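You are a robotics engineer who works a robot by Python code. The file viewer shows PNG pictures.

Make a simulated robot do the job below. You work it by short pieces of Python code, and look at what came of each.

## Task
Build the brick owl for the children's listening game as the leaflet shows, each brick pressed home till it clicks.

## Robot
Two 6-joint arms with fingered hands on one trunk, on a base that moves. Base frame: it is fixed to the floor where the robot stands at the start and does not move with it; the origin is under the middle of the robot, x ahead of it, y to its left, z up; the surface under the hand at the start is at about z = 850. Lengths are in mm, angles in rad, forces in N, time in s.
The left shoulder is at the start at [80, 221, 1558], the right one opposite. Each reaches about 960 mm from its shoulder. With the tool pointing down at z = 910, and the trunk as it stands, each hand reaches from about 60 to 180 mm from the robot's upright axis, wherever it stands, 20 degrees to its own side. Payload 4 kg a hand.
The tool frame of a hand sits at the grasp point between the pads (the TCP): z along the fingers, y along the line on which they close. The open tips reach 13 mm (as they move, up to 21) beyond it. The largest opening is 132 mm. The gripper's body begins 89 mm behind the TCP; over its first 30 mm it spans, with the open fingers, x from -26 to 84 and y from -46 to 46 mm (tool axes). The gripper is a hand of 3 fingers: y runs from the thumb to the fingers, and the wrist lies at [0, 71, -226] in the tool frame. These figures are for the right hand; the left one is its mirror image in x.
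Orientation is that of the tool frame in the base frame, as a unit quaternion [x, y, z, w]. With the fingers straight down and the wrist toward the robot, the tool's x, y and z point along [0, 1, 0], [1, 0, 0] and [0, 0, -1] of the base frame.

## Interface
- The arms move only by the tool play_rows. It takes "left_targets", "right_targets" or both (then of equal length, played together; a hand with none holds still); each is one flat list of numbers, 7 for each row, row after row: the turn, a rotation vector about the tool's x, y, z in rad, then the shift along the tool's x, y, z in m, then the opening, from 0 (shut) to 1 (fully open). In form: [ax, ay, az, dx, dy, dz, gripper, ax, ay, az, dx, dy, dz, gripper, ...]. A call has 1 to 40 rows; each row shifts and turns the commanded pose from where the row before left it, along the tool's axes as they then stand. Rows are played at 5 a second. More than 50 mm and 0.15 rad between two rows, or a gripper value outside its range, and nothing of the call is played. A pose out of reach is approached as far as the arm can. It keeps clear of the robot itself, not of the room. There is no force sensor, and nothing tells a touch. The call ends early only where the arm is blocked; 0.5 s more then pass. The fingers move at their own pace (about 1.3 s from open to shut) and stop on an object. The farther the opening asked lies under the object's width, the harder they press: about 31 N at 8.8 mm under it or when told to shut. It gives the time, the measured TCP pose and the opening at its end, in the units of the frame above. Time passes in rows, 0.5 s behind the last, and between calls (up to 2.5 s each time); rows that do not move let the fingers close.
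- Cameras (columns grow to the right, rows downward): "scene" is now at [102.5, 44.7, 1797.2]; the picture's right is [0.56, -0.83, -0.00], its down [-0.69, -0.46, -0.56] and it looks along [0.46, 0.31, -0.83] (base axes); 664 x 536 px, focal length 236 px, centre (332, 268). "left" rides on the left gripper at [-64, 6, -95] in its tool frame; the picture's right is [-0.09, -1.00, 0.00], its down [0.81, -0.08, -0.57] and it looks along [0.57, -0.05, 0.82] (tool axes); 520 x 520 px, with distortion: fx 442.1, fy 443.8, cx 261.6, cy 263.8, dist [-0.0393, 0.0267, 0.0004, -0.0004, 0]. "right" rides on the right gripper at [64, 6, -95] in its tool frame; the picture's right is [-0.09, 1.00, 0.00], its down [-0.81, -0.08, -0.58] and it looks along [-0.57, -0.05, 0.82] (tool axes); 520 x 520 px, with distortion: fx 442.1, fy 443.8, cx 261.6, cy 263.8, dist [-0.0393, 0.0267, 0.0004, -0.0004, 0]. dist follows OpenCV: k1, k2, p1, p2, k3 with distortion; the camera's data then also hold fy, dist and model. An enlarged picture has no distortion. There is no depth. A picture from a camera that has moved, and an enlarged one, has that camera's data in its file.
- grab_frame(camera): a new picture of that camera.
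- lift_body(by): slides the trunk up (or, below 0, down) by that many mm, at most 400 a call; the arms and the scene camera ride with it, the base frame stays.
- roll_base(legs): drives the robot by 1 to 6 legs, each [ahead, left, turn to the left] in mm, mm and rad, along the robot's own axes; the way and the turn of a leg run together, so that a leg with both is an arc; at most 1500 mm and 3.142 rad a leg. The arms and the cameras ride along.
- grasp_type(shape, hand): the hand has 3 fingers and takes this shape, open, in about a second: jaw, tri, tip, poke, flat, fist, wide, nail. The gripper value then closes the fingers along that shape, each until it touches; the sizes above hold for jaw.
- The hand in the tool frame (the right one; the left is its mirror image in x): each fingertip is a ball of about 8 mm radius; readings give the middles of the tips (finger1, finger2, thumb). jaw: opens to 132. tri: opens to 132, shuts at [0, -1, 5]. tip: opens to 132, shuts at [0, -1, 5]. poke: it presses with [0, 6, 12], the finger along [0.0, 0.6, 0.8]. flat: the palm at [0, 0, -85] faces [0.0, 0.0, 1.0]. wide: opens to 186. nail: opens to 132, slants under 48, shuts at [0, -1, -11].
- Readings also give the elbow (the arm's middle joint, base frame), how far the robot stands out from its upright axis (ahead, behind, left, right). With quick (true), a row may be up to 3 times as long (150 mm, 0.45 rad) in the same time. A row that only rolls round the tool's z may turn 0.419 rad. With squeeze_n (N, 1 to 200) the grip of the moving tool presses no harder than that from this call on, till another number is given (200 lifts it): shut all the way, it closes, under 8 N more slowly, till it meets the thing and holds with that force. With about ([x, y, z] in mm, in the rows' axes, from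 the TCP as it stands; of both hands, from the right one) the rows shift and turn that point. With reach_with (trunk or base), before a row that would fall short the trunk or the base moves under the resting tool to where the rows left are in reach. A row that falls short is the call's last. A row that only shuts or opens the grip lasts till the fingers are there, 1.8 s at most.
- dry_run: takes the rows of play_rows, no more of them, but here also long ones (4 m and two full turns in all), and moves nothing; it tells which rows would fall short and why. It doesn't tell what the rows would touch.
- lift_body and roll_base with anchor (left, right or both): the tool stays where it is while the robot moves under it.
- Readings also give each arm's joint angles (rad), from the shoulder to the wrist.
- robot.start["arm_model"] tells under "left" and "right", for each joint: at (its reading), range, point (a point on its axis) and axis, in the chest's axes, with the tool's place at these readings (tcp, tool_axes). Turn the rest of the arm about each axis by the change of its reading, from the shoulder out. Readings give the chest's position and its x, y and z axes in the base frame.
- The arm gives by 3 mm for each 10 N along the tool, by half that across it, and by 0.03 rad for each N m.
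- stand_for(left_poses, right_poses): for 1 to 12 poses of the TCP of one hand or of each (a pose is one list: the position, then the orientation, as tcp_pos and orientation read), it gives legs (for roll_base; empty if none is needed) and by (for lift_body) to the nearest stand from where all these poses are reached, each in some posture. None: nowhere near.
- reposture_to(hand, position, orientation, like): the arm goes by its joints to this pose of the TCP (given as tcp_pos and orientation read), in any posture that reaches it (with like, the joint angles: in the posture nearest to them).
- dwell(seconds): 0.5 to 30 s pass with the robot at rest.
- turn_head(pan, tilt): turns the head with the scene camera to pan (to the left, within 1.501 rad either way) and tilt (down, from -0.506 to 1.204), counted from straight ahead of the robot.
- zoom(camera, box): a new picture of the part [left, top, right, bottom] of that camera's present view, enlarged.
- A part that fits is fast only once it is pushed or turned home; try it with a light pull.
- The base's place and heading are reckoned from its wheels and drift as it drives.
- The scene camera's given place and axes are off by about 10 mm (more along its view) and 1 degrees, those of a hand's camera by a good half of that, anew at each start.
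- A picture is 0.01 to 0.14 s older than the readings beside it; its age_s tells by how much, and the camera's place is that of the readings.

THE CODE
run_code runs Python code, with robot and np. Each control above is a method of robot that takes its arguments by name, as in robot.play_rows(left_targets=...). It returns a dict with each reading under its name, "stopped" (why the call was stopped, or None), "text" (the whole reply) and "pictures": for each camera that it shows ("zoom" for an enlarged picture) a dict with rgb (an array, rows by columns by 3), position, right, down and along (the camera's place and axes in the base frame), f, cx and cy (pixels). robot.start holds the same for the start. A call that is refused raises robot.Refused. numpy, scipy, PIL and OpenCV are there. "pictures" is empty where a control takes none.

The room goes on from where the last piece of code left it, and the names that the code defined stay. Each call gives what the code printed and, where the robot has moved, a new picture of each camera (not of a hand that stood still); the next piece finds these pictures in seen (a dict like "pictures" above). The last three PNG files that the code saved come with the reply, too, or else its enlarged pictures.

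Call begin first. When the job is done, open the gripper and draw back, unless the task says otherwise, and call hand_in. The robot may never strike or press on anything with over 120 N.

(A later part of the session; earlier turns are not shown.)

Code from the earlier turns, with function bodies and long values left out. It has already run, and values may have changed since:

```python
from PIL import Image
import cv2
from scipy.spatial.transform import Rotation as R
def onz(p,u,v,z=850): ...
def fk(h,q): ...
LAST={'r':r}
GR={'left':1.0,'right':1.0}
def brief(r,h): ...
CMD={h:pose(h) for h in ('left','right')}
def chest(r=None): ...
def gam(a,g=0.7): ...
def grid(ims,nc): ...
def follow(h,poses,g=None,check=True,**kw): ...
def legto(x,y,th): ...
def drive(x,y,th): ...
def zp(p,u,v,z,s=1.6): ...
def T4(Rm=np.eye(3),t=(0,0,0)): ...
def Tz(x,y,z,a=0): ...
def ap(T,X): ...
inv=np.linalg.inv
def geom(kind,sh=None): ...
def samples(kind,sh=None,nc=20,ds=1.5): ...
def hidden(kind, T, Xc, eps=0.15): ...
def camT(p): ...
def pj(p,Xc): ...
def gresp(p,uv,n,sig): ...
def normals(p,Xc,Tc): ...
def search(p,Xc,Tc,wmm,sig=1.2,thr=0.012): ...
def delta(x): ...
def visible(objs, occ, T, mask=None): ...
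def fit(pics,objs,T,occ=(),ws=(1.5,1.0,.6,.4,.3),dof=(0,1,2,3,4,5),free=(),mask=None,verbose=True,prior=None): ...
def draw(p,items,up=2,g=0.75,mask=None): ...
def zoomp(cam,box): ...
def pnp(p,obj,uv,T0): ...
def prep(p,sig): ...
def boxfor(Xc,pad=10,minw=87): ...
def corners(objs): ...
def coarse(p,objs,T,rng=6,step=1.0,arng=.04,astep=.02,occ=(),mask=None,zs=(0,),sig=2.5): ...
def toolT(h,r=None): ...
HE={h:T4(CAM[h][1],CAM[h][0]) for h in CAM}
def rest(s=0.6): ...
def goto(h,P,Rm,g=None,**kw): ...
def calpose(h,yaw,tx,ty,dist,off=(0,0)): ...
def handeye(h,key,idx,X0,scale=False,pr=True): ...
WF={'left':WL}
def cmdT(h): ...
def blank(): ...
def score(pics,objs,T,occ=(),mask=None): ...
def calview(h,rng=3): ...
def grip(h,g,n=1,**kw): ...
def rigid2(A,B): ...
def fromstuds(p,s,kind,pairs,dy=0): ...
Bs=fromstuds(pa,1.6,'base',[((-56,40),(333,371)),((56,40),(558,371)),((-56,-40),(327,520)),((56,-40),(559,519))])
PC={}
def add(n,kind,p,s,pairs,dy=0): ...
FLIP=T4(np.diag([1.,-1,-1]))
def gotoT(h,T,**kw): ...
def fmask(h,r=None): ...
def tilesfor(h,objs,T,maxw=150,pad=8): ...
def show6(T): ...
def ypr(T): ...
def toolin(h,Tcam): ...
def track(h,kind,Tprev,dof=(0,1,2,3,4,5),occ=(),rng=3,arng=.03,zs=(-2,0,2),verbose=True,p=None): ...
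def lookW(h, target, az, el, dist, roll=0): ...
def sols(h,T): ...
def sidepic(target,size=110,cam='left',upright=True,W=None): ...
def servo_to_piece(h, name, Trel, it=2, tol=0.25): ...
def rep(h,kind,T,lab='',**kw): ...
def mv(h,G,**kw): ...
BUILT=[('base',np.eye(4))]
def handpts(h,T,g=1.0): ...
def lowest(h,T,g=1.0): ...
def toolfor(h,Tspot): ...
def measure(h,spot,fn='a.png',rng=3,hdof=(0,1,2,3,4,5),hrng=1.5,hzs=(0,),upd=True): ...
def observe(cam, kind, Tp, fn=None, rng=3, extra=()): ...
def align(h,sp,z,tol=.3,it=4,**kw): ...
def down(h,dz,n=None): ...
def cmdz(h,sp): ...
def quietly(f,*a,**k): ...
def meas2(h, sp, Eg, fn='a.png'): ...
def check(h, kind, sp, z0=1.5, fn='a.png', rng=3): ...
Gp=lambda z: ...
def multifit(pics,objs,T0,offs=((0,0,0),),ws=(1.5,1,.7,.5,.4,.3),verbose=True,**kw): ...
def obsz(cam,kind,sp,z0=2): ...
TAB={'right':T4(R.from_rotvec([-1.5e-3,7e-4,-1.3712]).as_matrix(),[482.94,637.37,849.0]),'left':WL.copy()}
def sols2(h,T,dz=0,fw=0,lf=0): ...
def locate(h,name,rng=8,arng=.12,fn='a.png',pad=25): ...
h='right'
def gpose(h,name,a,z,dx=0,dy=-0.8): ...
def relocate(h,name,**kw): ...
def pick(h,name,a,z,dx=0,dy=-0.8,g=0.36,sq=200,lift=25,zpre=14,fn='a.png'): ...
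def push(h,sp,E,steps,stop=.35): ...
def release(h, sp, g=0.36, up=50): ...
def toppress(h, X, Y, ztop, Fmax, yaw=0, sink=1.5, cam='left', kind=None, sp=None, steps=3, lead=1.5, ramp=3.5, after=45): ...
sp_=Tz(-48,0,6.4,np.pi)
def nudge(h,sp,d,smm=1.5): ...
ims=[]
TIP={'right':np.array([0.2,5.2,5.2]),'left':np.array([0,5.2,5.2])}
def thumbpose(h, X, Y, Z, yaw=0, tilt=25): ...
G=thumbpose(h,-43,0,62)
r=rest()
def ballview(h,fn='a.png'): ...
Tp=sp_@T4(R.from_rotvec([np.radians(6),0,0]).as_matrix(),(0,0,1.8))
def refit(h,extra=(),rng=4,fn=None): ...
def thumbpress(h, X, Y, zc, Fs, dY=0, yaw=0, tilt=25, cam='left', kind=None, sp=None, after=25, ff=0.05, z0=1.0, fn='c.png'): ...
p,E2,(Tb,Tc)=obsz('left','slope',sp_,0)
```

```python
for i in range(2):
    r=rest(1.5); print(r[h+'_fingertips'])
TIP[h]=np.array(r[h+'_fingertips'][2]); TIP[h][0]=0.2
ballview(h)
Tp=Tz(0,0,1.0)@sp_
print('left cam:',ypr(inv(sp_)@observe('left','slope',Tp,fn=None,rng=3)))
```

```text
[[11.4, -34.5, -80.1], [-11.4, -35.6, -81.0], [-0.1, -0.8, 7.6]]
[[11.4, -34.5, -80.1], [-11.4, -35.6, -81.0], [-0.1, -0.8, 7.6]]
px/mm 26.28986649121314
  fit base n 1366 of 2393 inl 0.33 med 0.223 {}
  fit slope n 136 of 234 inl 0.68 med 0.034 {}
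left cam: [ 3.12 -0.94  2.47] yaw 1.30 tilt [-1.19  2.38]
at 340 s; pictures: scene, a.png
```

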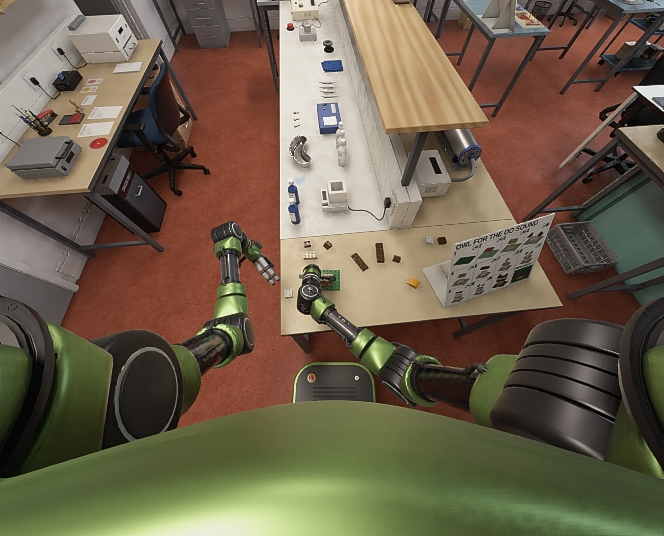

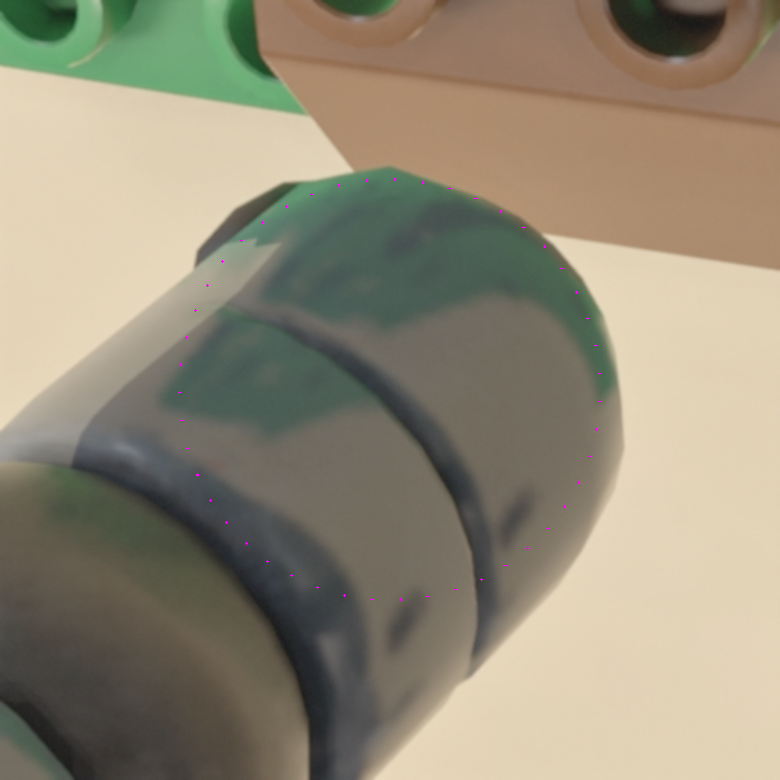

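```python
def refit(h,extra=(),rng=4,fn=None,arng=0.0):
    T0=inv(cmdT(h)@HE[h])@WF[h]; m=fmask(h)
    big=zoomp(h,boxfor(ap(T0,corners(BUILT)),10+rng)); occ=[(k,T0@t) for k,t in extra]
    cands=[T0,quietly(coarse,big,BUILT,T0,rng=rng,step=.75,arng=arng,astep=.015,occ=occ,mask=m,zs=(-1.5,0,1.5) if rng<=5 else (0,),sig=2.0)[0]]
    best=None
    for T1 in cands:
        oc=[(k,T1@t) for k,t in extra]
        Tb=fit([big],BUILT,T1,occ=oc,mask=m,ws=(2,1.5,1.2),dof=(0,1,2,5),verbose=False)
        Tb=fit([big],BUILT,Tb,occ=oc,mask=m,ws=(1,.8,.6,.4,.3),verbose=False); s=score([big],BUILT,Tb,oc,m)
        if best is None or s>best[0]: best=(s,Tb)
    Tb=fit([big],BUILT,best[1],occ=[(k,best[1]@t) for k,t in extra],mask=m,ws=(.4,.3))
    W=cmdT(h)@HE[h]@Tb; print('  frame moved',ypr(inv(WF[h])@W),'| from table',ypr(inv(TAB[h])@W)); WF[h]=W
    if fn: Image.fromarray(draw(big,[(BUILT,Tb)],mask=m,up=1.5)).save(fn)
refit('left',[('slope',Tp)],rng=8,arng=.06,fn='b.png')
refit('right',[('slope',Tp)],rng=8,arng=.06,fn='a.png')
print('left cam:',ypr(inv(sp_)@observe('left','slope',Tp,fn=None,rng=1)))
```

```text
fit base n 2330 of 2412 inl 0.42 med 0.143 {}
  frame moved [-5.48  5.64  3.42] yaw -0.81 tilt [-0.16  0.43] | from table [-0.16  3.82 -0.84] yaw -0.83 tilt [0.2  0.03]
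  fit base n 1378 of 2639 inl 0.59 med 0.094 {}
  frame moved [-1.32  8.31  0.24] yaw -0.83 tilt [ 0.09 -0.07] | from table [-0.98  4.3  -0.01] yaw -0.55 tilt [0.01 0.03]
  fit base n 2315 of 2405 inl 0.45 med 0.135 {}
  fit slope n 238 of 241 inl 0.84 med 0.056 {}
left cam: [-0.55 -0.22  0.48] yaw 0.22 tilt [-1.36  1.88]
at 340 s; pictures: b.png, a.png
```

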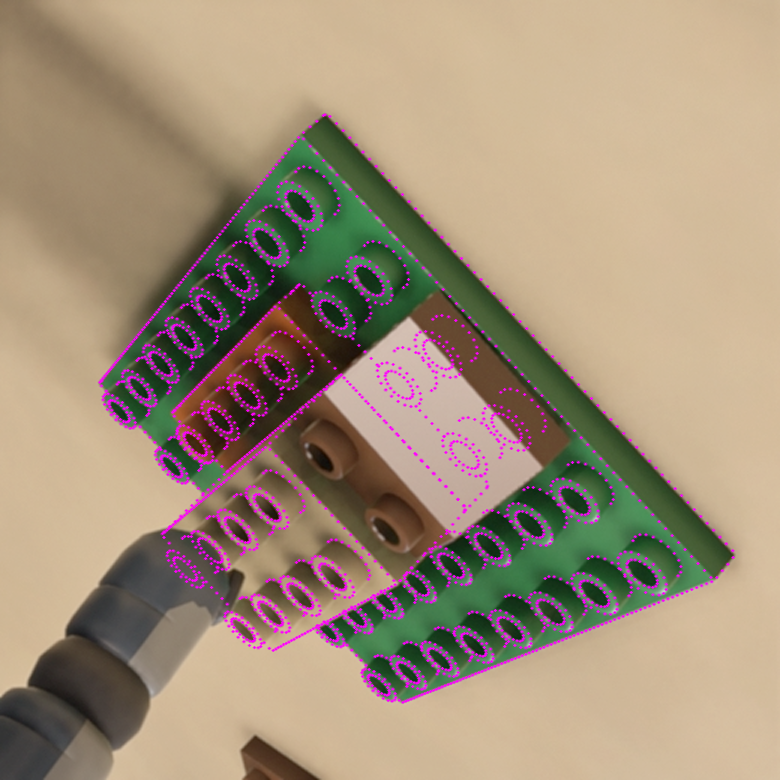

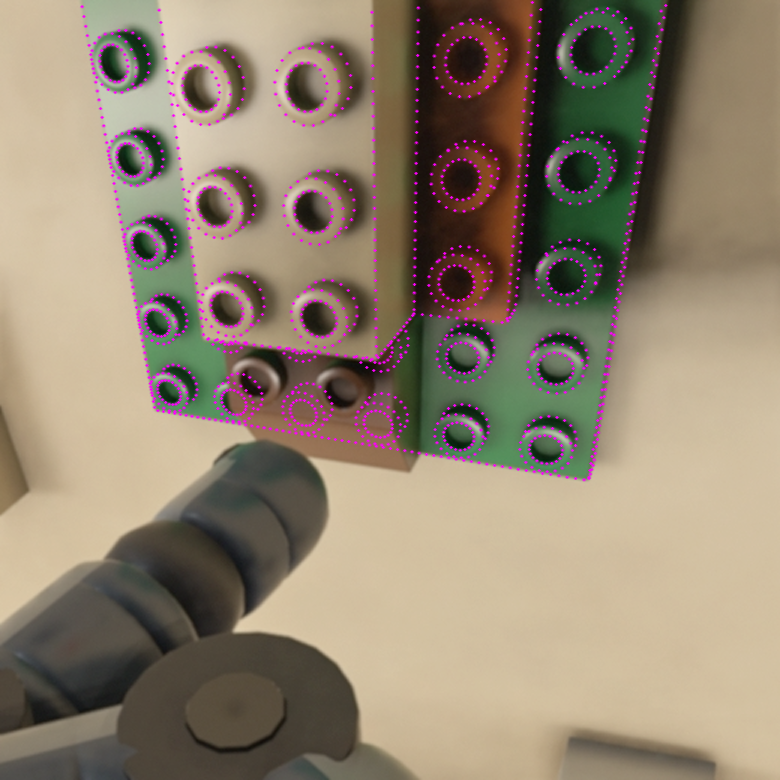

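```python
def obsz(cam,kind,sp,z0=2,rng=4):
    m=fmask(cam); T0=inv(cmdT(cam)@HE[cam])@WF[cam]
    p=zoomp(cam,boxfor(ap(T0@sp,corners(kind)),30,minw=70)); occ=[(kind,T0@Tz(0,0,z0)@sp)]
    T1,_=quietly(coarse,p,BUILT,T0,rng=rng,step=.8,arng=.0,occ=occ,mask=m,zs=(0,),sig=2.0)
    T1=fit([p],BUILT,T1,occ=occ,mask=m,ws=(1.2,1,.7,.5,.4,.3),dof=(0,1,2,5),verbose=False)
    mvd=(inv(T0)@T1)[:3,3]; occ=[(k,T1@t) for k,t in BUILT]
    Tc=multifit([p],kind,T1@sp,offs=[(0,0,z) for z in (0,1.2,2.4,3.6)],dof=(2,3,4),occ=occ,mask=m,ws=(1.2,.8,.6,.4,.3),verbose=False)
    print('   (base moved',mvd.round(1),')',end='')
    return p,inv(sp)@inv(T1)@Tc,(T1,Tc)
TIP[h]=np.array([0.2,-0.4,7.5])
thumbpress(h,-42.5,0,29.8+7.2,(4,12,22,32,40),tilt=17,ff=0.02,kind='slope',sp=sp_); r=rest(.5); print(r[h+'_fingertips'])
refit('left',[('slope',sp_)],rng=6,arng=.03)
print('left cam:',ypr(inv(sp_)@observe('left','slope',sp_,fn=None,rng=1)))
p,E2,(Tb,Tc)=obsz('left','slope',sp_,0); print(ypr(E2))
Image.fromarray(gam(p['rgb'])).resize((780,780),Image.LANCZOS).save('b.png')
```

```text
(base moved [-0.5  0.1  0.2] )  F~18 side [ 0.4 -0.2] [ 0.   -0.    0.59] yaw 0.02 tilt [-1.51  0.99] [-0.2, -0.8, 6.3]
   (base moved [-0.6  0.3 -0. ] )  F~18 side [-1.1 -0.9] [0.   0.   0.33] yaw -0.01 tilt [-1.28 -0.4 ] [-0.2, -0.8, 6.3]
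   (base moved [-0.8  0.6 -0.1] )  F~34 side [-0.2 -0.4] [-0.   -0.    0.17] yaw -0.00 tilt [-0.11 -0.82] [-0.1, -2.3, 6.9]
   (base moved [-0.9  1.2 -0.5] )  F~45 side [-1.5  1.1] [-0.    0.    0.12] yaw -0.00 tilt [-0.14 -0.89] [0.3, -0.6, 6.7]
   (base moved [-1.3  1.9 -0.8] )  F~50 side [-0.5 -1.1] [-0.   -0.    0.14] yaw -0.00 tilt [-0.07 -1.02] [0.3, -0.6, 6.7]
[[12.7, -34.8, -80.7], [-12.1, -33.8, -83.1], [0.1, -1.0, 6.9]]
  fit base n 2322 of 2413 inl 0.42 med 0.148 {}
  frame moved [ 0.22  1.22 -0.18] yaw -0.27 tilt [-0.04 -0.04] | from table [ 0.1   5.04 -1.03] yaw -1.09 tilt [0.12 0.09]
  fit base n 2313 of 2410 inl 0.45 med 0.131 {}
  fit slope n 256 of 259 inl 0.77 med 0.054 {}
left cam: [ 0.55 -0.05  0.42] yaw 0.01 tilt [-0.47 -0.75]
   (base moved [-0.3 -0.   0.2] )[0.   0.   0.08] yaw -0.00 tilt [-0.37 -0.86]
at 352 s; pictures: scene, right, c.png, b.png
```

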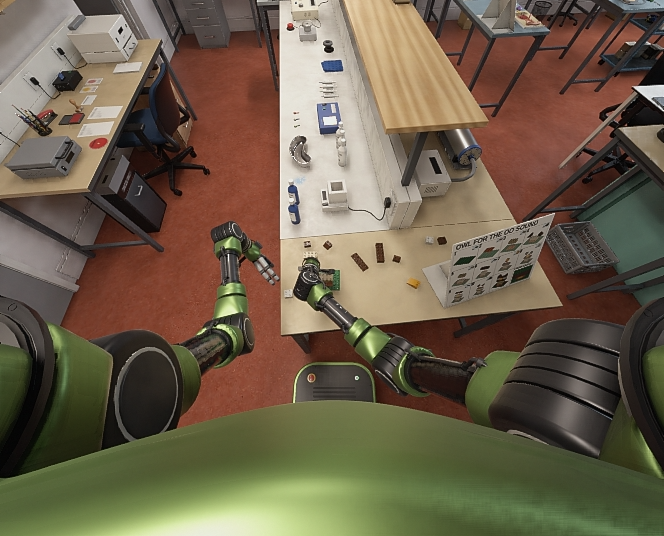

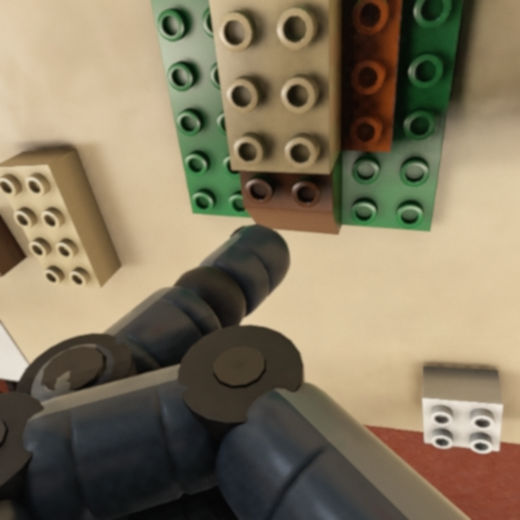

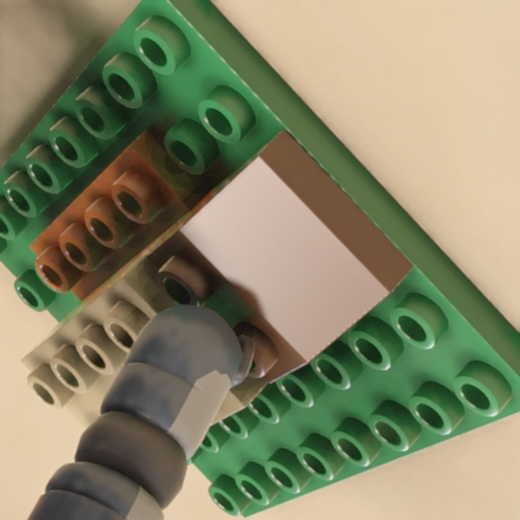

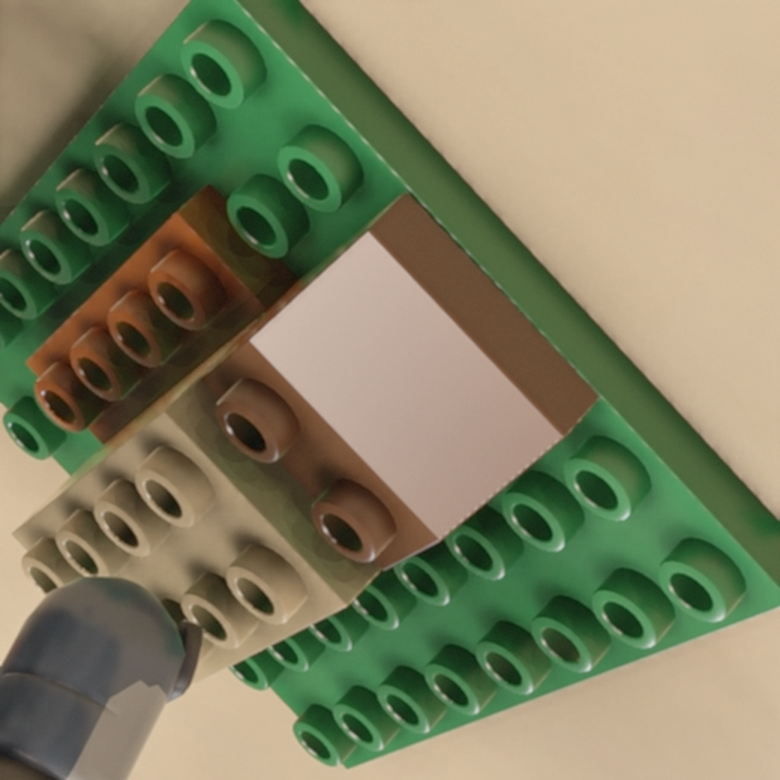

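```python
refit('right',[('slope',sp_)],rng=4)
thumbpress(h,-42,-5.5,29.8+9.5,(10,22,32),tilt=17,ff=0.02,kind='slope',sp=sp_); r=rest(.5); print(r[h+'_fingertips'])
refit('left',[('slope',sp_)],rng=4,arng=.03)
print('left cam:',ypr(inv(sp_)@observe('left','slope',sp_,fn=None,rng=1)))
p,E2,(Tb,Tc)=obsz('left','slope',sp_,0); print(ypr(E2))
p,im=sidepic([-58,0,12],50); Image.fromarray(im).resize((900,900),Image.LANCZOS).save('b.png')
```

```text
fit base n 1390 of 2650 inl 0.57 med 0.103 {}
  frame moved [-0.02  1.71  0.22] yaw -0.22 tilt [0.26 0.09] | from table [-0.99  6.02  0.21] yaw -0.77 tilt [0.28 0.11]
   (base moved [-0.5  0.1  0.4] )  F~-1 side [-0.1 -0.9] [-0.   -0.    0.19] yaw 0.00 tilt [-0.06 -0.73] [0.1, -1.0, 6.9]
   (base moved [-0.5  0.4  0.3] )  F~11 side [-1.2 -1.1] [-0.  -0.   0.2] yaw 0.00 tilt [ 0.02 -0.75] [-0.5, -2.2, 7.1]
   (base moved [-0.5  0.7  0.1] )  F~21 side [-0.1 -1.3] [-0.   -0.   -0.01] yaw -0.00 tilt [-0.17 -0.08] [-0.5, -1.7, 6.9]
[[11.3, -34.1, -81.8], [-12.0, -33.5, -84.6], [0.1, -1.2, 6.8]]
  fit base n 2354 of 2415 inl 0.46 med 0.133 {}
  frame moved [-0.57  5.21  0.26] yaw -0.78 tilt [0.06 0.02] | from table [-0.42 10.25 -0.76] yaw -1.88 tilt [0.21 0.1 ]
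  fit base n 2350 of 2412 inl 0.47 med 0.132 {}
  fit slope n 255 of 260 inl 0.78 med 0.059 {}
left cam: [0.52 0.05 0.2 ] yaw -0.10 tilt [-0.64 -0.14]
   (base moved [-0.4 -0.1  0.2] )[-0.01 -0.    0.03] yaw -0.00 tilt [-0.24 -0.01]
at 362 s; pictures: scene, right, c.png, b.png
```

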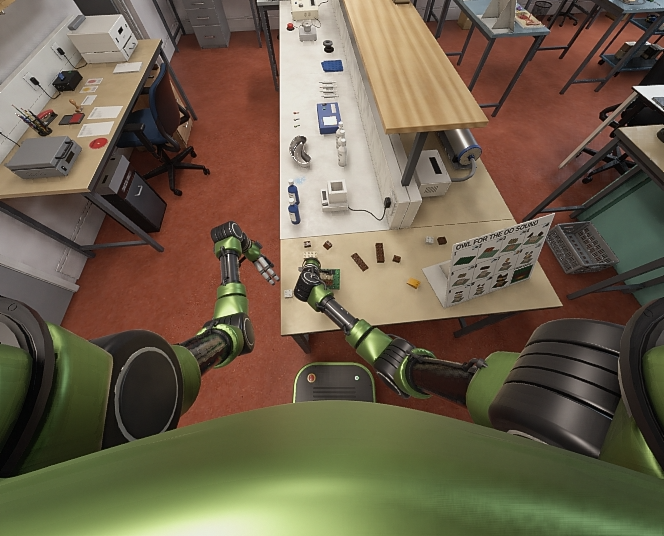

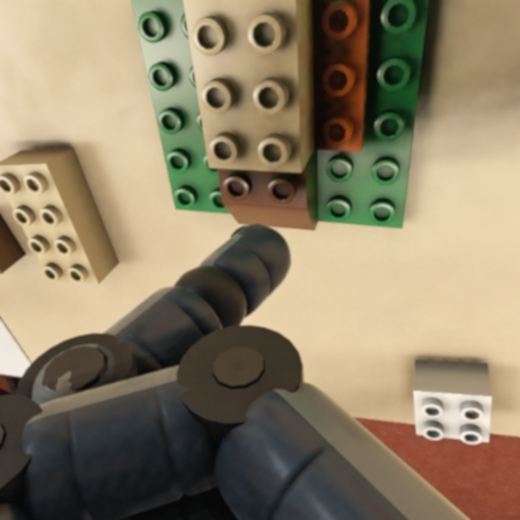

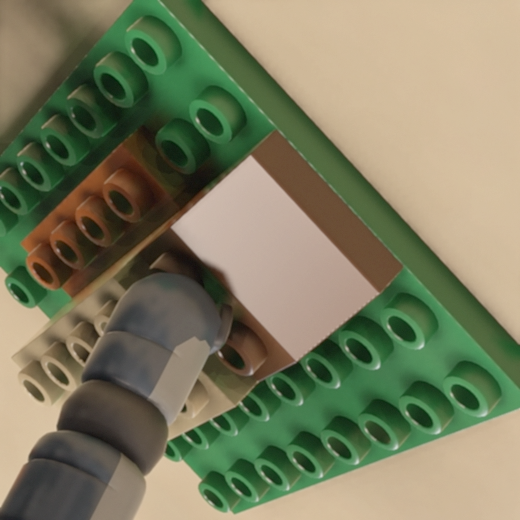

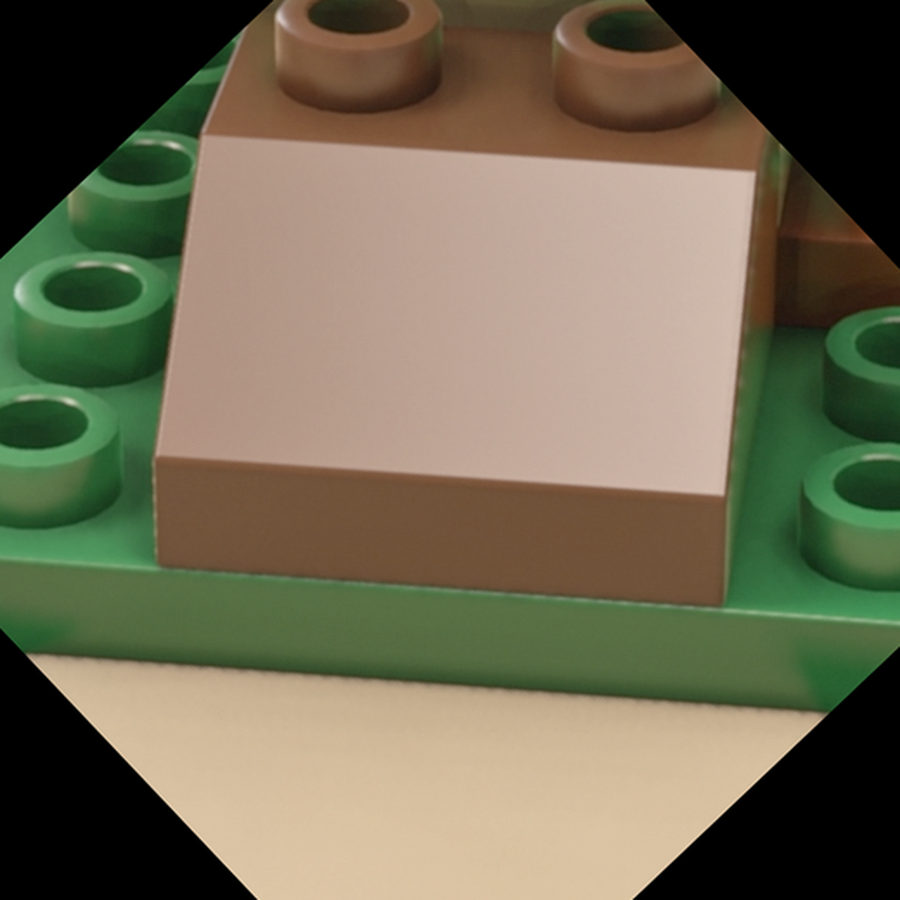

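```python
BUILT.append(('slope',sp_))
mv(h,thumbpose(h,-20,0,110,0,17),smm=15)
r=robot.grasp_type(shape='jaw',hand=h); LAST['r']=r; GR[h]=1.0
gotoT(h,TAB[h]@Tz(60,-40,130,np.radians(-30))@FLIP,g=0.4)
ps=zoomp('scene',[370,150,560,303]); Image.fromarray(gam(ps['rgb'],.8)).resize((1328,1072),Image.LANCZOS).save('a.png')
def armpts(hh,q,dz=0):
    c,A=chest(); p,Rm,pts=fk(hh,np.array(q)); return ap(inv(TAB[hh]),np.array([A@x+c+[0,0,dz] for x in (pts[1],pts[3],pts[4],pts[5],pts[6],p)]))
for a,dz in ((0,0),(180,-70)):
    s=sols2(h,gpose(h,'s4',a,15),dz); print(a,s); print(armpts(h,s[0][0],dz).round())
```

```text
right t 366.0 pos [453.5 570.  979.7] dpos [-2.3 -0.7  0.6] drot [0.006 0.002 0.003] w 0.1 q [-0.611, 0.061, 0.0, 1.677, -0.625, -1.433, -2.011] 
0 [([0.24, 0.6, 0.0, 0.52, 0.77, -1.18, 1.34], 0.49)]
[[ 262. -437.  709.]
 [ 318. -200.  422.]
 [ 336. -120.  340.]
 [ 384.   84.  239.]
 [ 341.   98.  186.]
 [ 316.  106.   14.]]
180 [([-0.01, 0.59, 0.0, 0.76, -0.65, -1.62, -1.17], 0.39)]
[[ 262. -437.  639.]
 [ 257. -196.  349.]
 [ 256.  -98.  289.]
 [ 251.  129.  238.]
 [ 294.  115.  185.]
 [ 318.  106.   13.]]
at 366 s; pictures: scene, right, a.png
```

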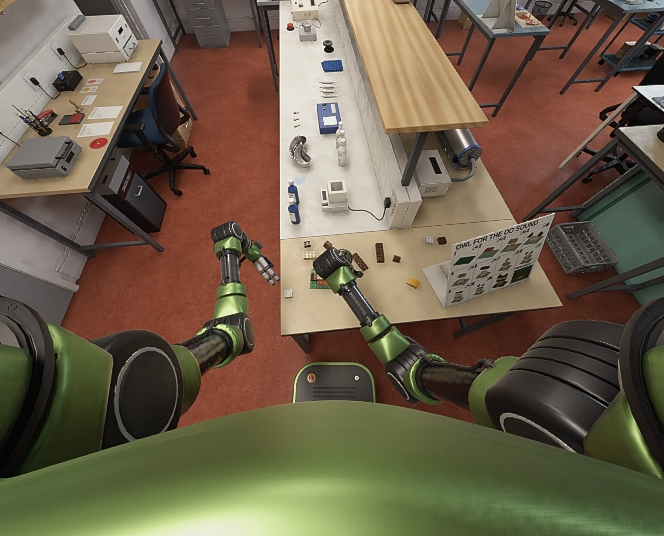

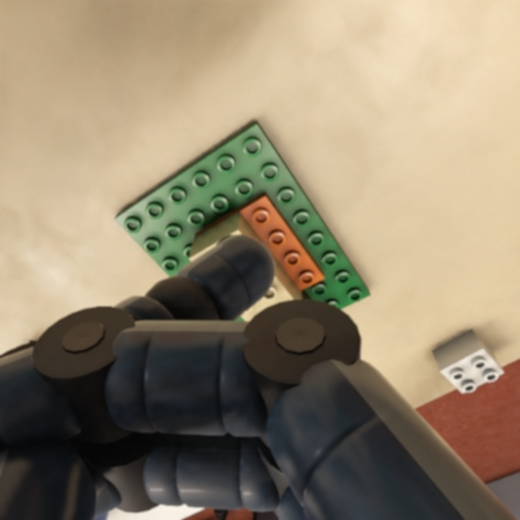

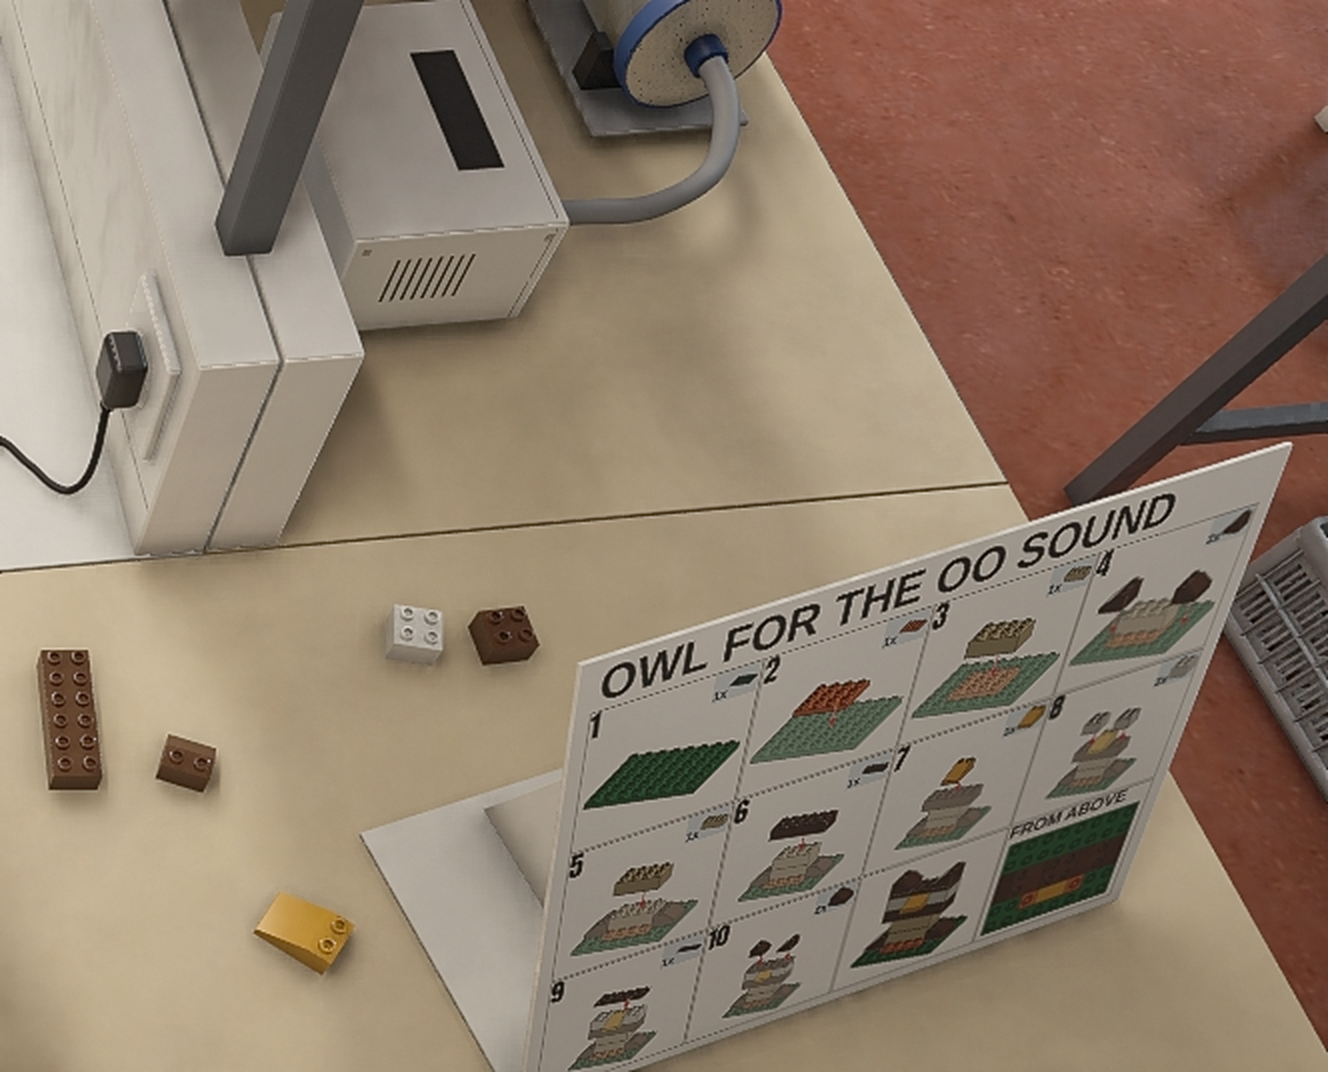

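```python
def shape(h,s):
    r=robot.grasp_type(shape=s,hand=h); LAST['r']=r; GR[h]=1.0; print(s,r['stopped'],r[h+'_gripper_width'],r[h+'_fingertips']); return r
print(LAST['r'][h+'_fingertips'])
r=grip(h,1.0); r=rest(1.5); print(r[h+'_gripper_width'],r[h+'_fingertips'])
if r[h+'_gripper_width']<100:
    shape(h,'wide'); r=rest(1.5); print(r[h+'_gripper_width'],r[h+'_fingertips'])
Image.fromarray(sidepic([60,-40,160],230)[1]).save('a.png')
```

```text
[[12.1, -45.7, -51.2], [-12.4, -45.6, -51.5], [0.2, -5.4, 1.6]]
58.1 [[11.7, -47.8, -49.0], [-12.2, -47.8, -50.8], [-0.3, -40.1, 14.7]]
wide None 58.1 [[11.8, -55.7, -53.1], [-12.0, -56.6, -54.0], [-0.4, -63.4, 9.8]]
58.1 [[12.2, -58.4, -53.5], [-12.7, -58.0, -54.1], [-0.1, -65.9, 9.7]]
at 378 s; pictures: scene, right, a.png
```

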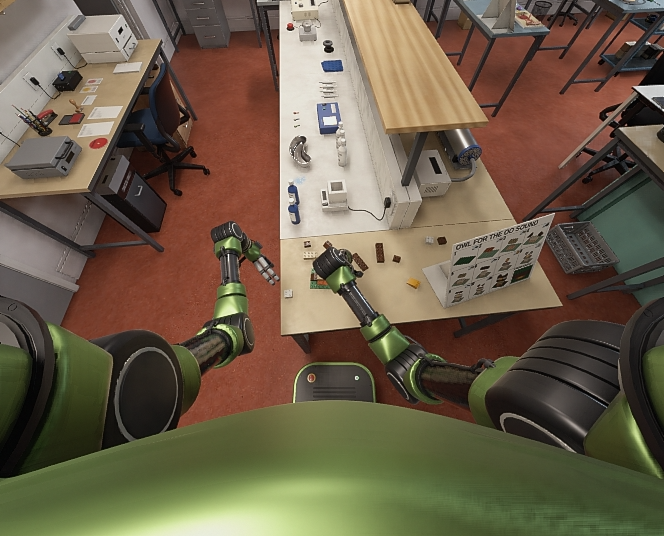

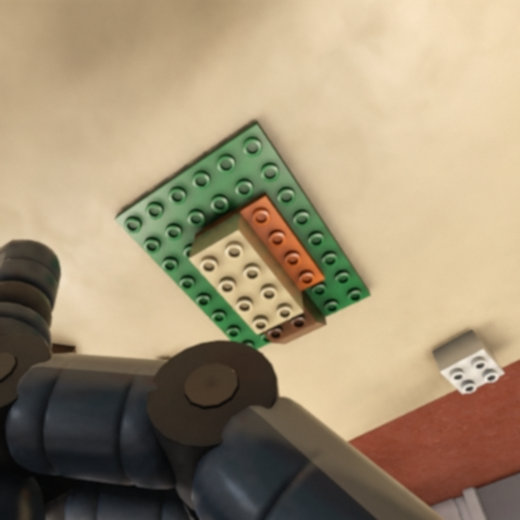

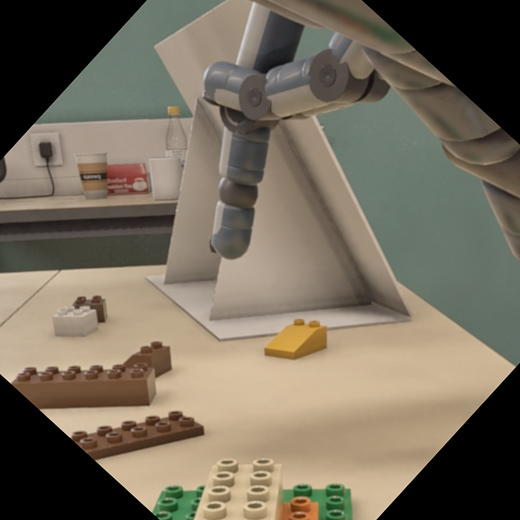

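```python
def free(h): 
    t=LAST['r'][h+'_fingertips']; return t[0][1]>-10 and t[1][1]>-10
for s in ('poke','flat','fist','poke','nail'):
    shape(h,s); r=rest(2); print('   ',r[h+'_fingertips'])
    if free(h): break
Image.fromarray(sidepic([60,-40,180],200)[1]).resize((780,780)).save('a.png')
```

```text
poke None 0.0 [[11.5, 4.4, -25.3], [-11.9, 4.3, -26.9], [-0.5, 29.3, -12.6]]
    [[12.7, 3.8, -26.9], [-12.0, 5.2, -28.8], [0.5, 29.0, -14.7]]
at 383 s; pictures: scene, right, a.png
```

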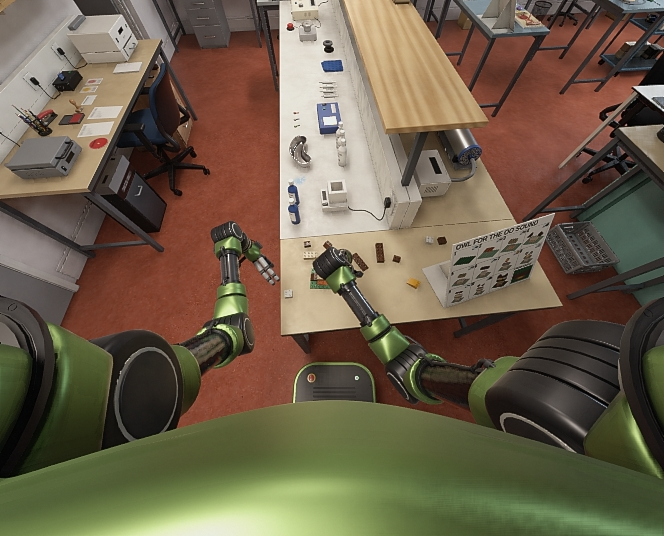

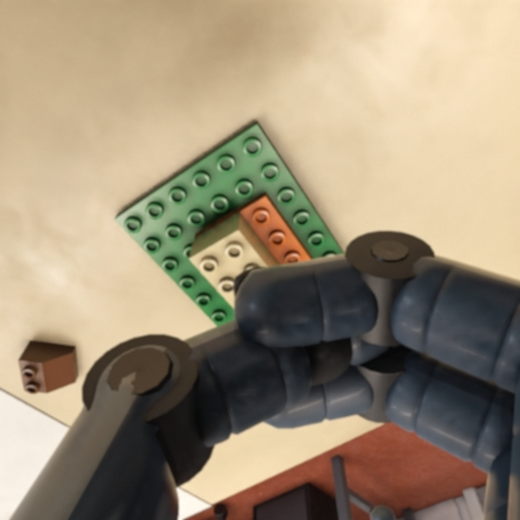

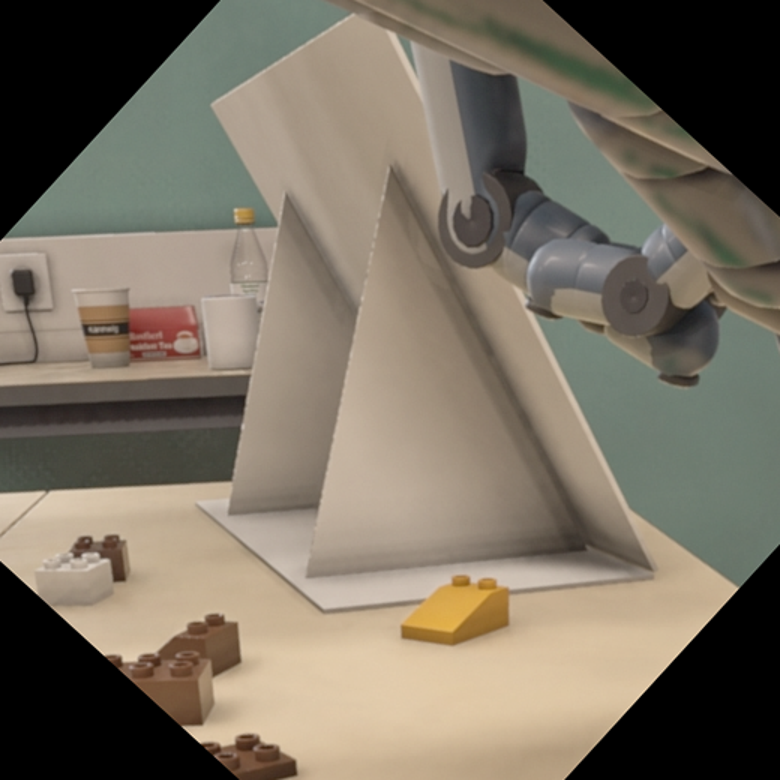

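```python
shape(h,'jaw'); r=rest(2); print(r[h+'_gripper_width'],r[h+'_fingertips'])
r=grip(h,0.4); print(r[h+'_gripper_width'],r[h+'_fingertips'])
```

```text
jaw None 130.0 [[12.1, 67.3, 6.9], [-12.2, 70.5, 6.5], [-0.3, -65.6, 7.6]]
131.7 [[11.7, 73.7, 5.4], [-12.4, 73.1, 6.3], [-0.3, -74.2, 4.6]]
53.5 [[12.8, 34.9, 5.3], [-12.5, 35.0, 5.2], [0.6, -35.6, 3.8]]
at 388 s; pictures: scene, right
```

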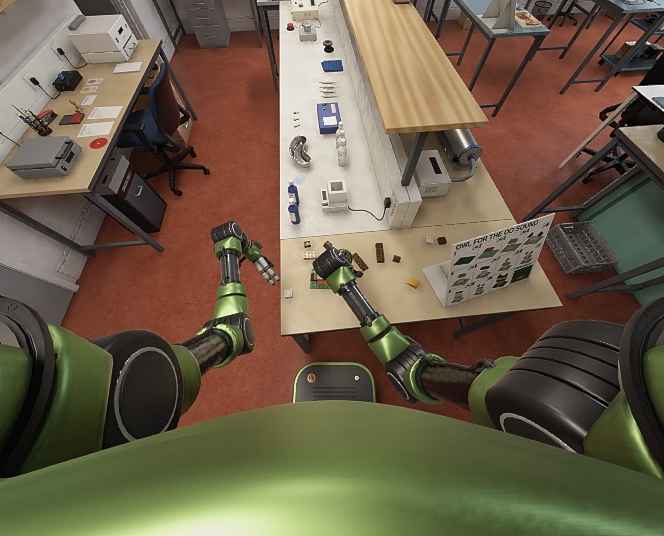

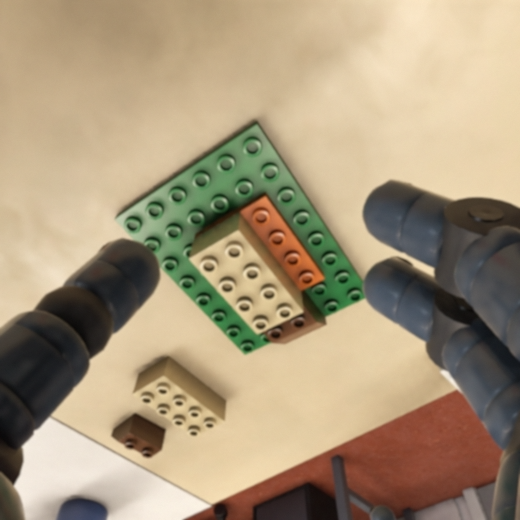

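```python
def thumbpose(h,X,Y,Z,yaw=0,tilt=-14):
    Rm=(Tz(0,0,0,yaw)@FLIP)[:3,:3]@R.from_rotvec([np.radians(tilt),0,0]).as_matrix()
    return WF[h]@T4(Rm,np.array([X,Y,Z])-Rm@TIP[h])
TIP={'right':np.array([0.2,-74.2,4.3]),'left':np.array([0,-74.5,4.3])}
for dz,fw,lf in ((-60,100,-110),(-30,100,-110),(-60,60,0)):
  print('==== trunk',dz,'forward',fw,'left',lf)
  for n in ('tan1','s1','s2','s4','b26','p26','beak','w1'):
    kind,Tp=PC[n]; line=n
    for hh in ('left','right'):
        for a in ((0,90) if kind=='white' else (0,180)):
            s=sols2(hh,TAB[hh]@Tp@Tz(0,0,15,np.radians(a))@FLIP,dz,fw,lf)
            if s:
                s2=sols2(hh,TAB[hh]@Tp@Tz(0,0,60,np.radians(a))@FLIP,dz,fw,lf)
                line+=' | %s %d q6 %.2f m %.2f/%s'%(hh[0],a,s[0][0][6],s[0][1],s2[0][1] if s2 else None)
    print(line)
  for hh,X in (('left',-32),('left',48),('right',-32),('right',48)):
    print(hh,X,[[(s[0][6],s[1]) for s in sols2(hh,WF[hh]@Tz(X,0,z)@FLIP,dz,fw,lf)] for z in (25,130,190)])
  print('beak place',[[(hh[0],a,s[0][6],s[1]) for s in sols2(hh,WF[hh]@Tz(0,0,100,np.radians(a))@FLIP,dz,fw,lf)] for hh in ('left','right') for a in (90,-90)])
  print('thumb',[sols2('right',thumbpose('right',X,0,z),dz,fw,lf) for X,z in ((42,30),(0,110))])
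c,A=chest(); print('chest in table frame',ap(inv(TAB['right']),c[None]))
print('leaflet bottom-left',ap(inv(Bs),onz(ps,524/2,1072/2)[None]),'panel',ap(inv(Bs),np.array([onz(ps,136/2,553/2),onz(ps,278/2,545/2)])))
```

```text
==== trunk -60 forward 100 left -110
tan1 | r 0 q6 -1.98 m 0.49/0.79
s1 | l 0 q6 -1.24 m 0.38/0.26 | l 180 q6 1.52 m 0.54/0.43
s2 | l 0 q6 0.81 m 0.19/0.04 | l 180 q6 -1.97 m 0.82/0.71 | r 180 q6 2.89 m 0.11/0.07
s4 | l 180 q6 1.61 m 0.65/0.67 | r 0 q6 1.79 m 0.63/0.52 | r 180 q6 -1.07 m 0.13/0.02
b26 | l 180 q6 1.84 m 0.85/0.73 | r 0 q6 1.63 m 0.56/0.45 | r 180 q6 -1.19 m 0.27/0.16
p26 | l 0 q6 2.43 m 0.57/0.51 | r 0 q6 -1.51 m 0.46/0.36 | r 180 q6 1.32 m 0.34/0.23
beak | l 180 q6 -2.72 m 0.29/0.24 | r 180 q6 -2.21 m 0.71/0.57
w1 | l 0 q6 2.86 m 0.14/0.12 | l 90 q6 -1.51 m 0.37/0.27 | r 0 q6 -1.83 m 0.68/0.68 | r 90 q6 2.24 m 0.76/0.67
left -32 [[], [], []]
left 48 [[(-2.69, 0.31)], [(-2.78, 0.22)], [(-2.83, 0.18)]]
right -32 [[(-2.01, 0.83)], [(-2.19, 0.57)], [(-2.28, 0.44)]]
right 48 [[(-2.14, 0.84)], [(-2.3, 0.58)], [(-2.39, 0.43)]]
beak place [[('l', 90, -1.47, 0.0)], [('l', -90, 1.73, 0.21)], [('r', 90, 2.29, 0.7)], []]
thumb [[([-0.9, 0.1, 0.0, 1.61, -0.35, -1.43, -2.22], 0.58)], [([-0.96, 0.21, 0.0, 1.69, -0.37, -1.64, -2.24], 0.37)]]
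==== trunk -30 forward 100 left -110
tan1
s1 | l 0 q6 -1.16 m 0.47/0.33 | l 180 q6 1.45 m 0.63/0.51
s2 | l 0 q6 0.72 m 0.36/0.14 | l 180 q6 -1.91 m 0.90/0.79 | r 180 q6 2.84 m 0.16/0.09
s4 | l 180 q6 1.46 m 0.34/0.74 | r 0 q6 1.73 m 0.70/0.59 | r 180 q6 -1.01 m 0.21/0.09
b26 | l 180 q6 1.76 m 0.75/0.81 | r 0 q6 1.56 m 0.63/0.52 | r 180 q6 -1.13 m 0.36/0.23
p26 | l 0 q6 2.38 m 0.62/0.55 | l 180 q6 -0.44 m 0.12/None | r 0 q6 -1.44 m 0.54/0.43 | r 180 q6 1.26 m 0.41/0.3
beak | l 180 q6 -2.68 m 0.32/0.27 | r 180 q6 -2.16 m 0.81/0.66
w1 | l 0 q6 2.84 m 0.16/0.13 | l 90 q6 -1.46 m 0.43/0.33 | r 0 q6 -1.73 m 0.59/0.68 | r 90 q6 2.15 m 0.76/0.73
left -32 [[(-3.0, 0.0)], [], []]
left 48 [[(-2.66, 0.34)], [(-2.76, 0.24)], [(-2.8, 0.2)]]
right -32 [[(-1.95, 0.9)], [(-2.14, 0.65)], [(-2.23, 0.51)]]
right 48 [[(-2.09, 0.91)], [(-2.26, 0.65)], [(-2.35, 0.5)]]
beak place [[('l', 90, -1.41, 0.07)], [('l', -90, 1.67, 0.27)], [('r', 90, 2.25, 0.75)], []]
thumb [[([-0.9, 0.1, 0.0, 1.52, -0.36, -1.35, -2.18], 0.66)], [([-0.96, 0.2, 0.0, 1.63, -0.37, -1.56, -2.21], 0.45)]]
==== trunk -60 forward 60 left 0
tan1 | l 0 q6 -2.74 m 0.26/0.22 | l 180 q6 0.24 m 0.08/None | r 0 q6 -2.31 m 0.69/0.61
s1 | l 180 q6 1.63 m 0.74/0.62
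s2 | l 180 q6 -1.72 m 0.76/0.71 | r 180 q6 2.60 m 0.40/0.33
s4 | r 0 q6 1.58 m 0.52/0.42 | r 180 q6 -1.24 m 0.30/0.19
b26 | r 0 q6 1.42 m 0.46/0.35 | r 180 q6 -1.36 m 0.43/0.31
p26 | l 0 q6 2.58 m 0.43/0.37 | r 0 q6 -1.71 m 0.61/0.5 | r 180 q6 1.12 m 0.22/0.1
beak | r 180 q6 -2.60 m 0.40/0.35
w1 | l 0 q6 -2.78 m 0.22/0.18 | l 90 q6 -1.26 m 0.15/0.05 | r 0 q6 -2.08 m 0.85/0.77 | r 90 q6 2.11 m 0.90/0.79
left -32 [[(-2.66, 0.34)], [(-2.75, 0.25)], [(-2.8, 0.2)]]
left 48 [[(-2.45, 0.56)], [(-2.57, 0.43)], [(-2.64, 0.37)]]
right -32 [[(-2.25, 0.75)], [(-2.4, 0.6)], [(-2.48, 0.48)]]
right 48 [[(-2.42, 0.58)], [(-2.55, 0.45)], [(-2.62, 0.39)]]
beak place [[], [('l', -90, 1.92, 0.39)], [('r', 90, 2.09, 0.54)], []]
thumb [[([-0.63, -0.03, 0.0, 1.75, -0.27, -1.36, -2.48], 0.52)], [([-0.71, 0.07, 0.0, 1.87, -0.29, -1.6, -2.47], 0.41)]]
chest in table frame [[  41.4238847  -513.62715407  708.72428834]]
leaflet bottom-left [[496.11554468 -98.87666158 850.        ]] panel [[307.97953049 276.8188626  850.        ]
 [407.63079347 283.59446883 850.        ]]
at 388 s; pictures: none, as the robot has not moved
```

```python
grip(h,0.9); rest(.5); refit('right',rng=6,arng=.03)
W0={k:WF[k].copy() for k in WF}
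r=robot.lift_body(by=-60,anchor='both'); LAST['r']=r; print(r['stopped'],r['chest position']); r=rest()
for k in ('left','right'):
    brief(r,k); refit(k,rng=5)
    TAB[k]=WF[k]@inv(W0[k])@TAB[k]
G=gpose(h,'s4',180,50); print(sols(h,G))
mid=TAB[h]@Tz(200,20,95,np.radians(-75))@FLIP
follow(h,[(mid[:3,3],mid[:3,:3]),(G[:3,3]+[0,0,15],G[:3,:3]),(G[:3,3],G[:3,:3])],g=0.45); rest()
p,T=locate(h,'s4',arng=.15)
```

```text
fit base n 2883 of 3057 inl 0.57 med 0.100 {}
  frame moved [0.25 6.69 0.6 ] yaw -1.17 tilt [-0.35 -0.35] | from table [-0.65 12.71  0.79] yaw -1.94 tilt [-0.07 -0.23]
None [-11.8, 495.6, 1497.6]
left t 391.7 pos [434.2 836.5 953.4] dpos [ 1.2 -0.8 -0.5] drot [ 0.002 -0.003 -0.001] w 130.5 q [0.26, 0.26, 0.0, 1.48, 0.274, -1.613, -2.756] 
  fit base n 2641 of 2680 inl 0.46 med 0.133 {}
  frame moved [-0.72 -0.23 -0.06] yaw 0.00 tilt [-0.02  0.05] | from table [-1.   10.08 -0.91] yaw -1.85 tilt [0.15 0.17]
right t 391.7 pos [453.8 570.3 979.7] dpos [-2.  -0.4  0.6] drot [0.003 0.003 0.005] w 117.7 q [-0.611, 0.087, 0.0, 1.826, -0.62, -1.574, -2.114] 
  fit base n 2872 of 3057 inl 0.57 med 0.098 {}
  frame moved [ 0.19 -0.24  0.01] yaw -0.02 tilt [-0.06 -0.03] | from table [-0.47 12.46  0.8 ] yaw -1.96 tilt [-0.14 -0.26]
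[([-0.01, 0.56, 0.0, 0.9, -0.66, -1.7, -1.23], 0.3)]
right t 395.5 pos [650.  344.1 899.6] dpos [-1.7 -2.   0.2] drot [0.006 0.001 0.002] w 59.6 q [-0.005, 0.531, 0.0, 0.958, -0.656, -1.723, -1.253] 
  coarse [4. 0. 0.] -0.03 score 0.241
  fit slope n 259 of 260 inl 0.76 med 0.050 {}
  s4 [3.2073e+02 1.1164e+02 1.5000e-01] yaw 69.83 tilt [-0. -0.]
at 396 s; pictures: scene, right, a.png
```

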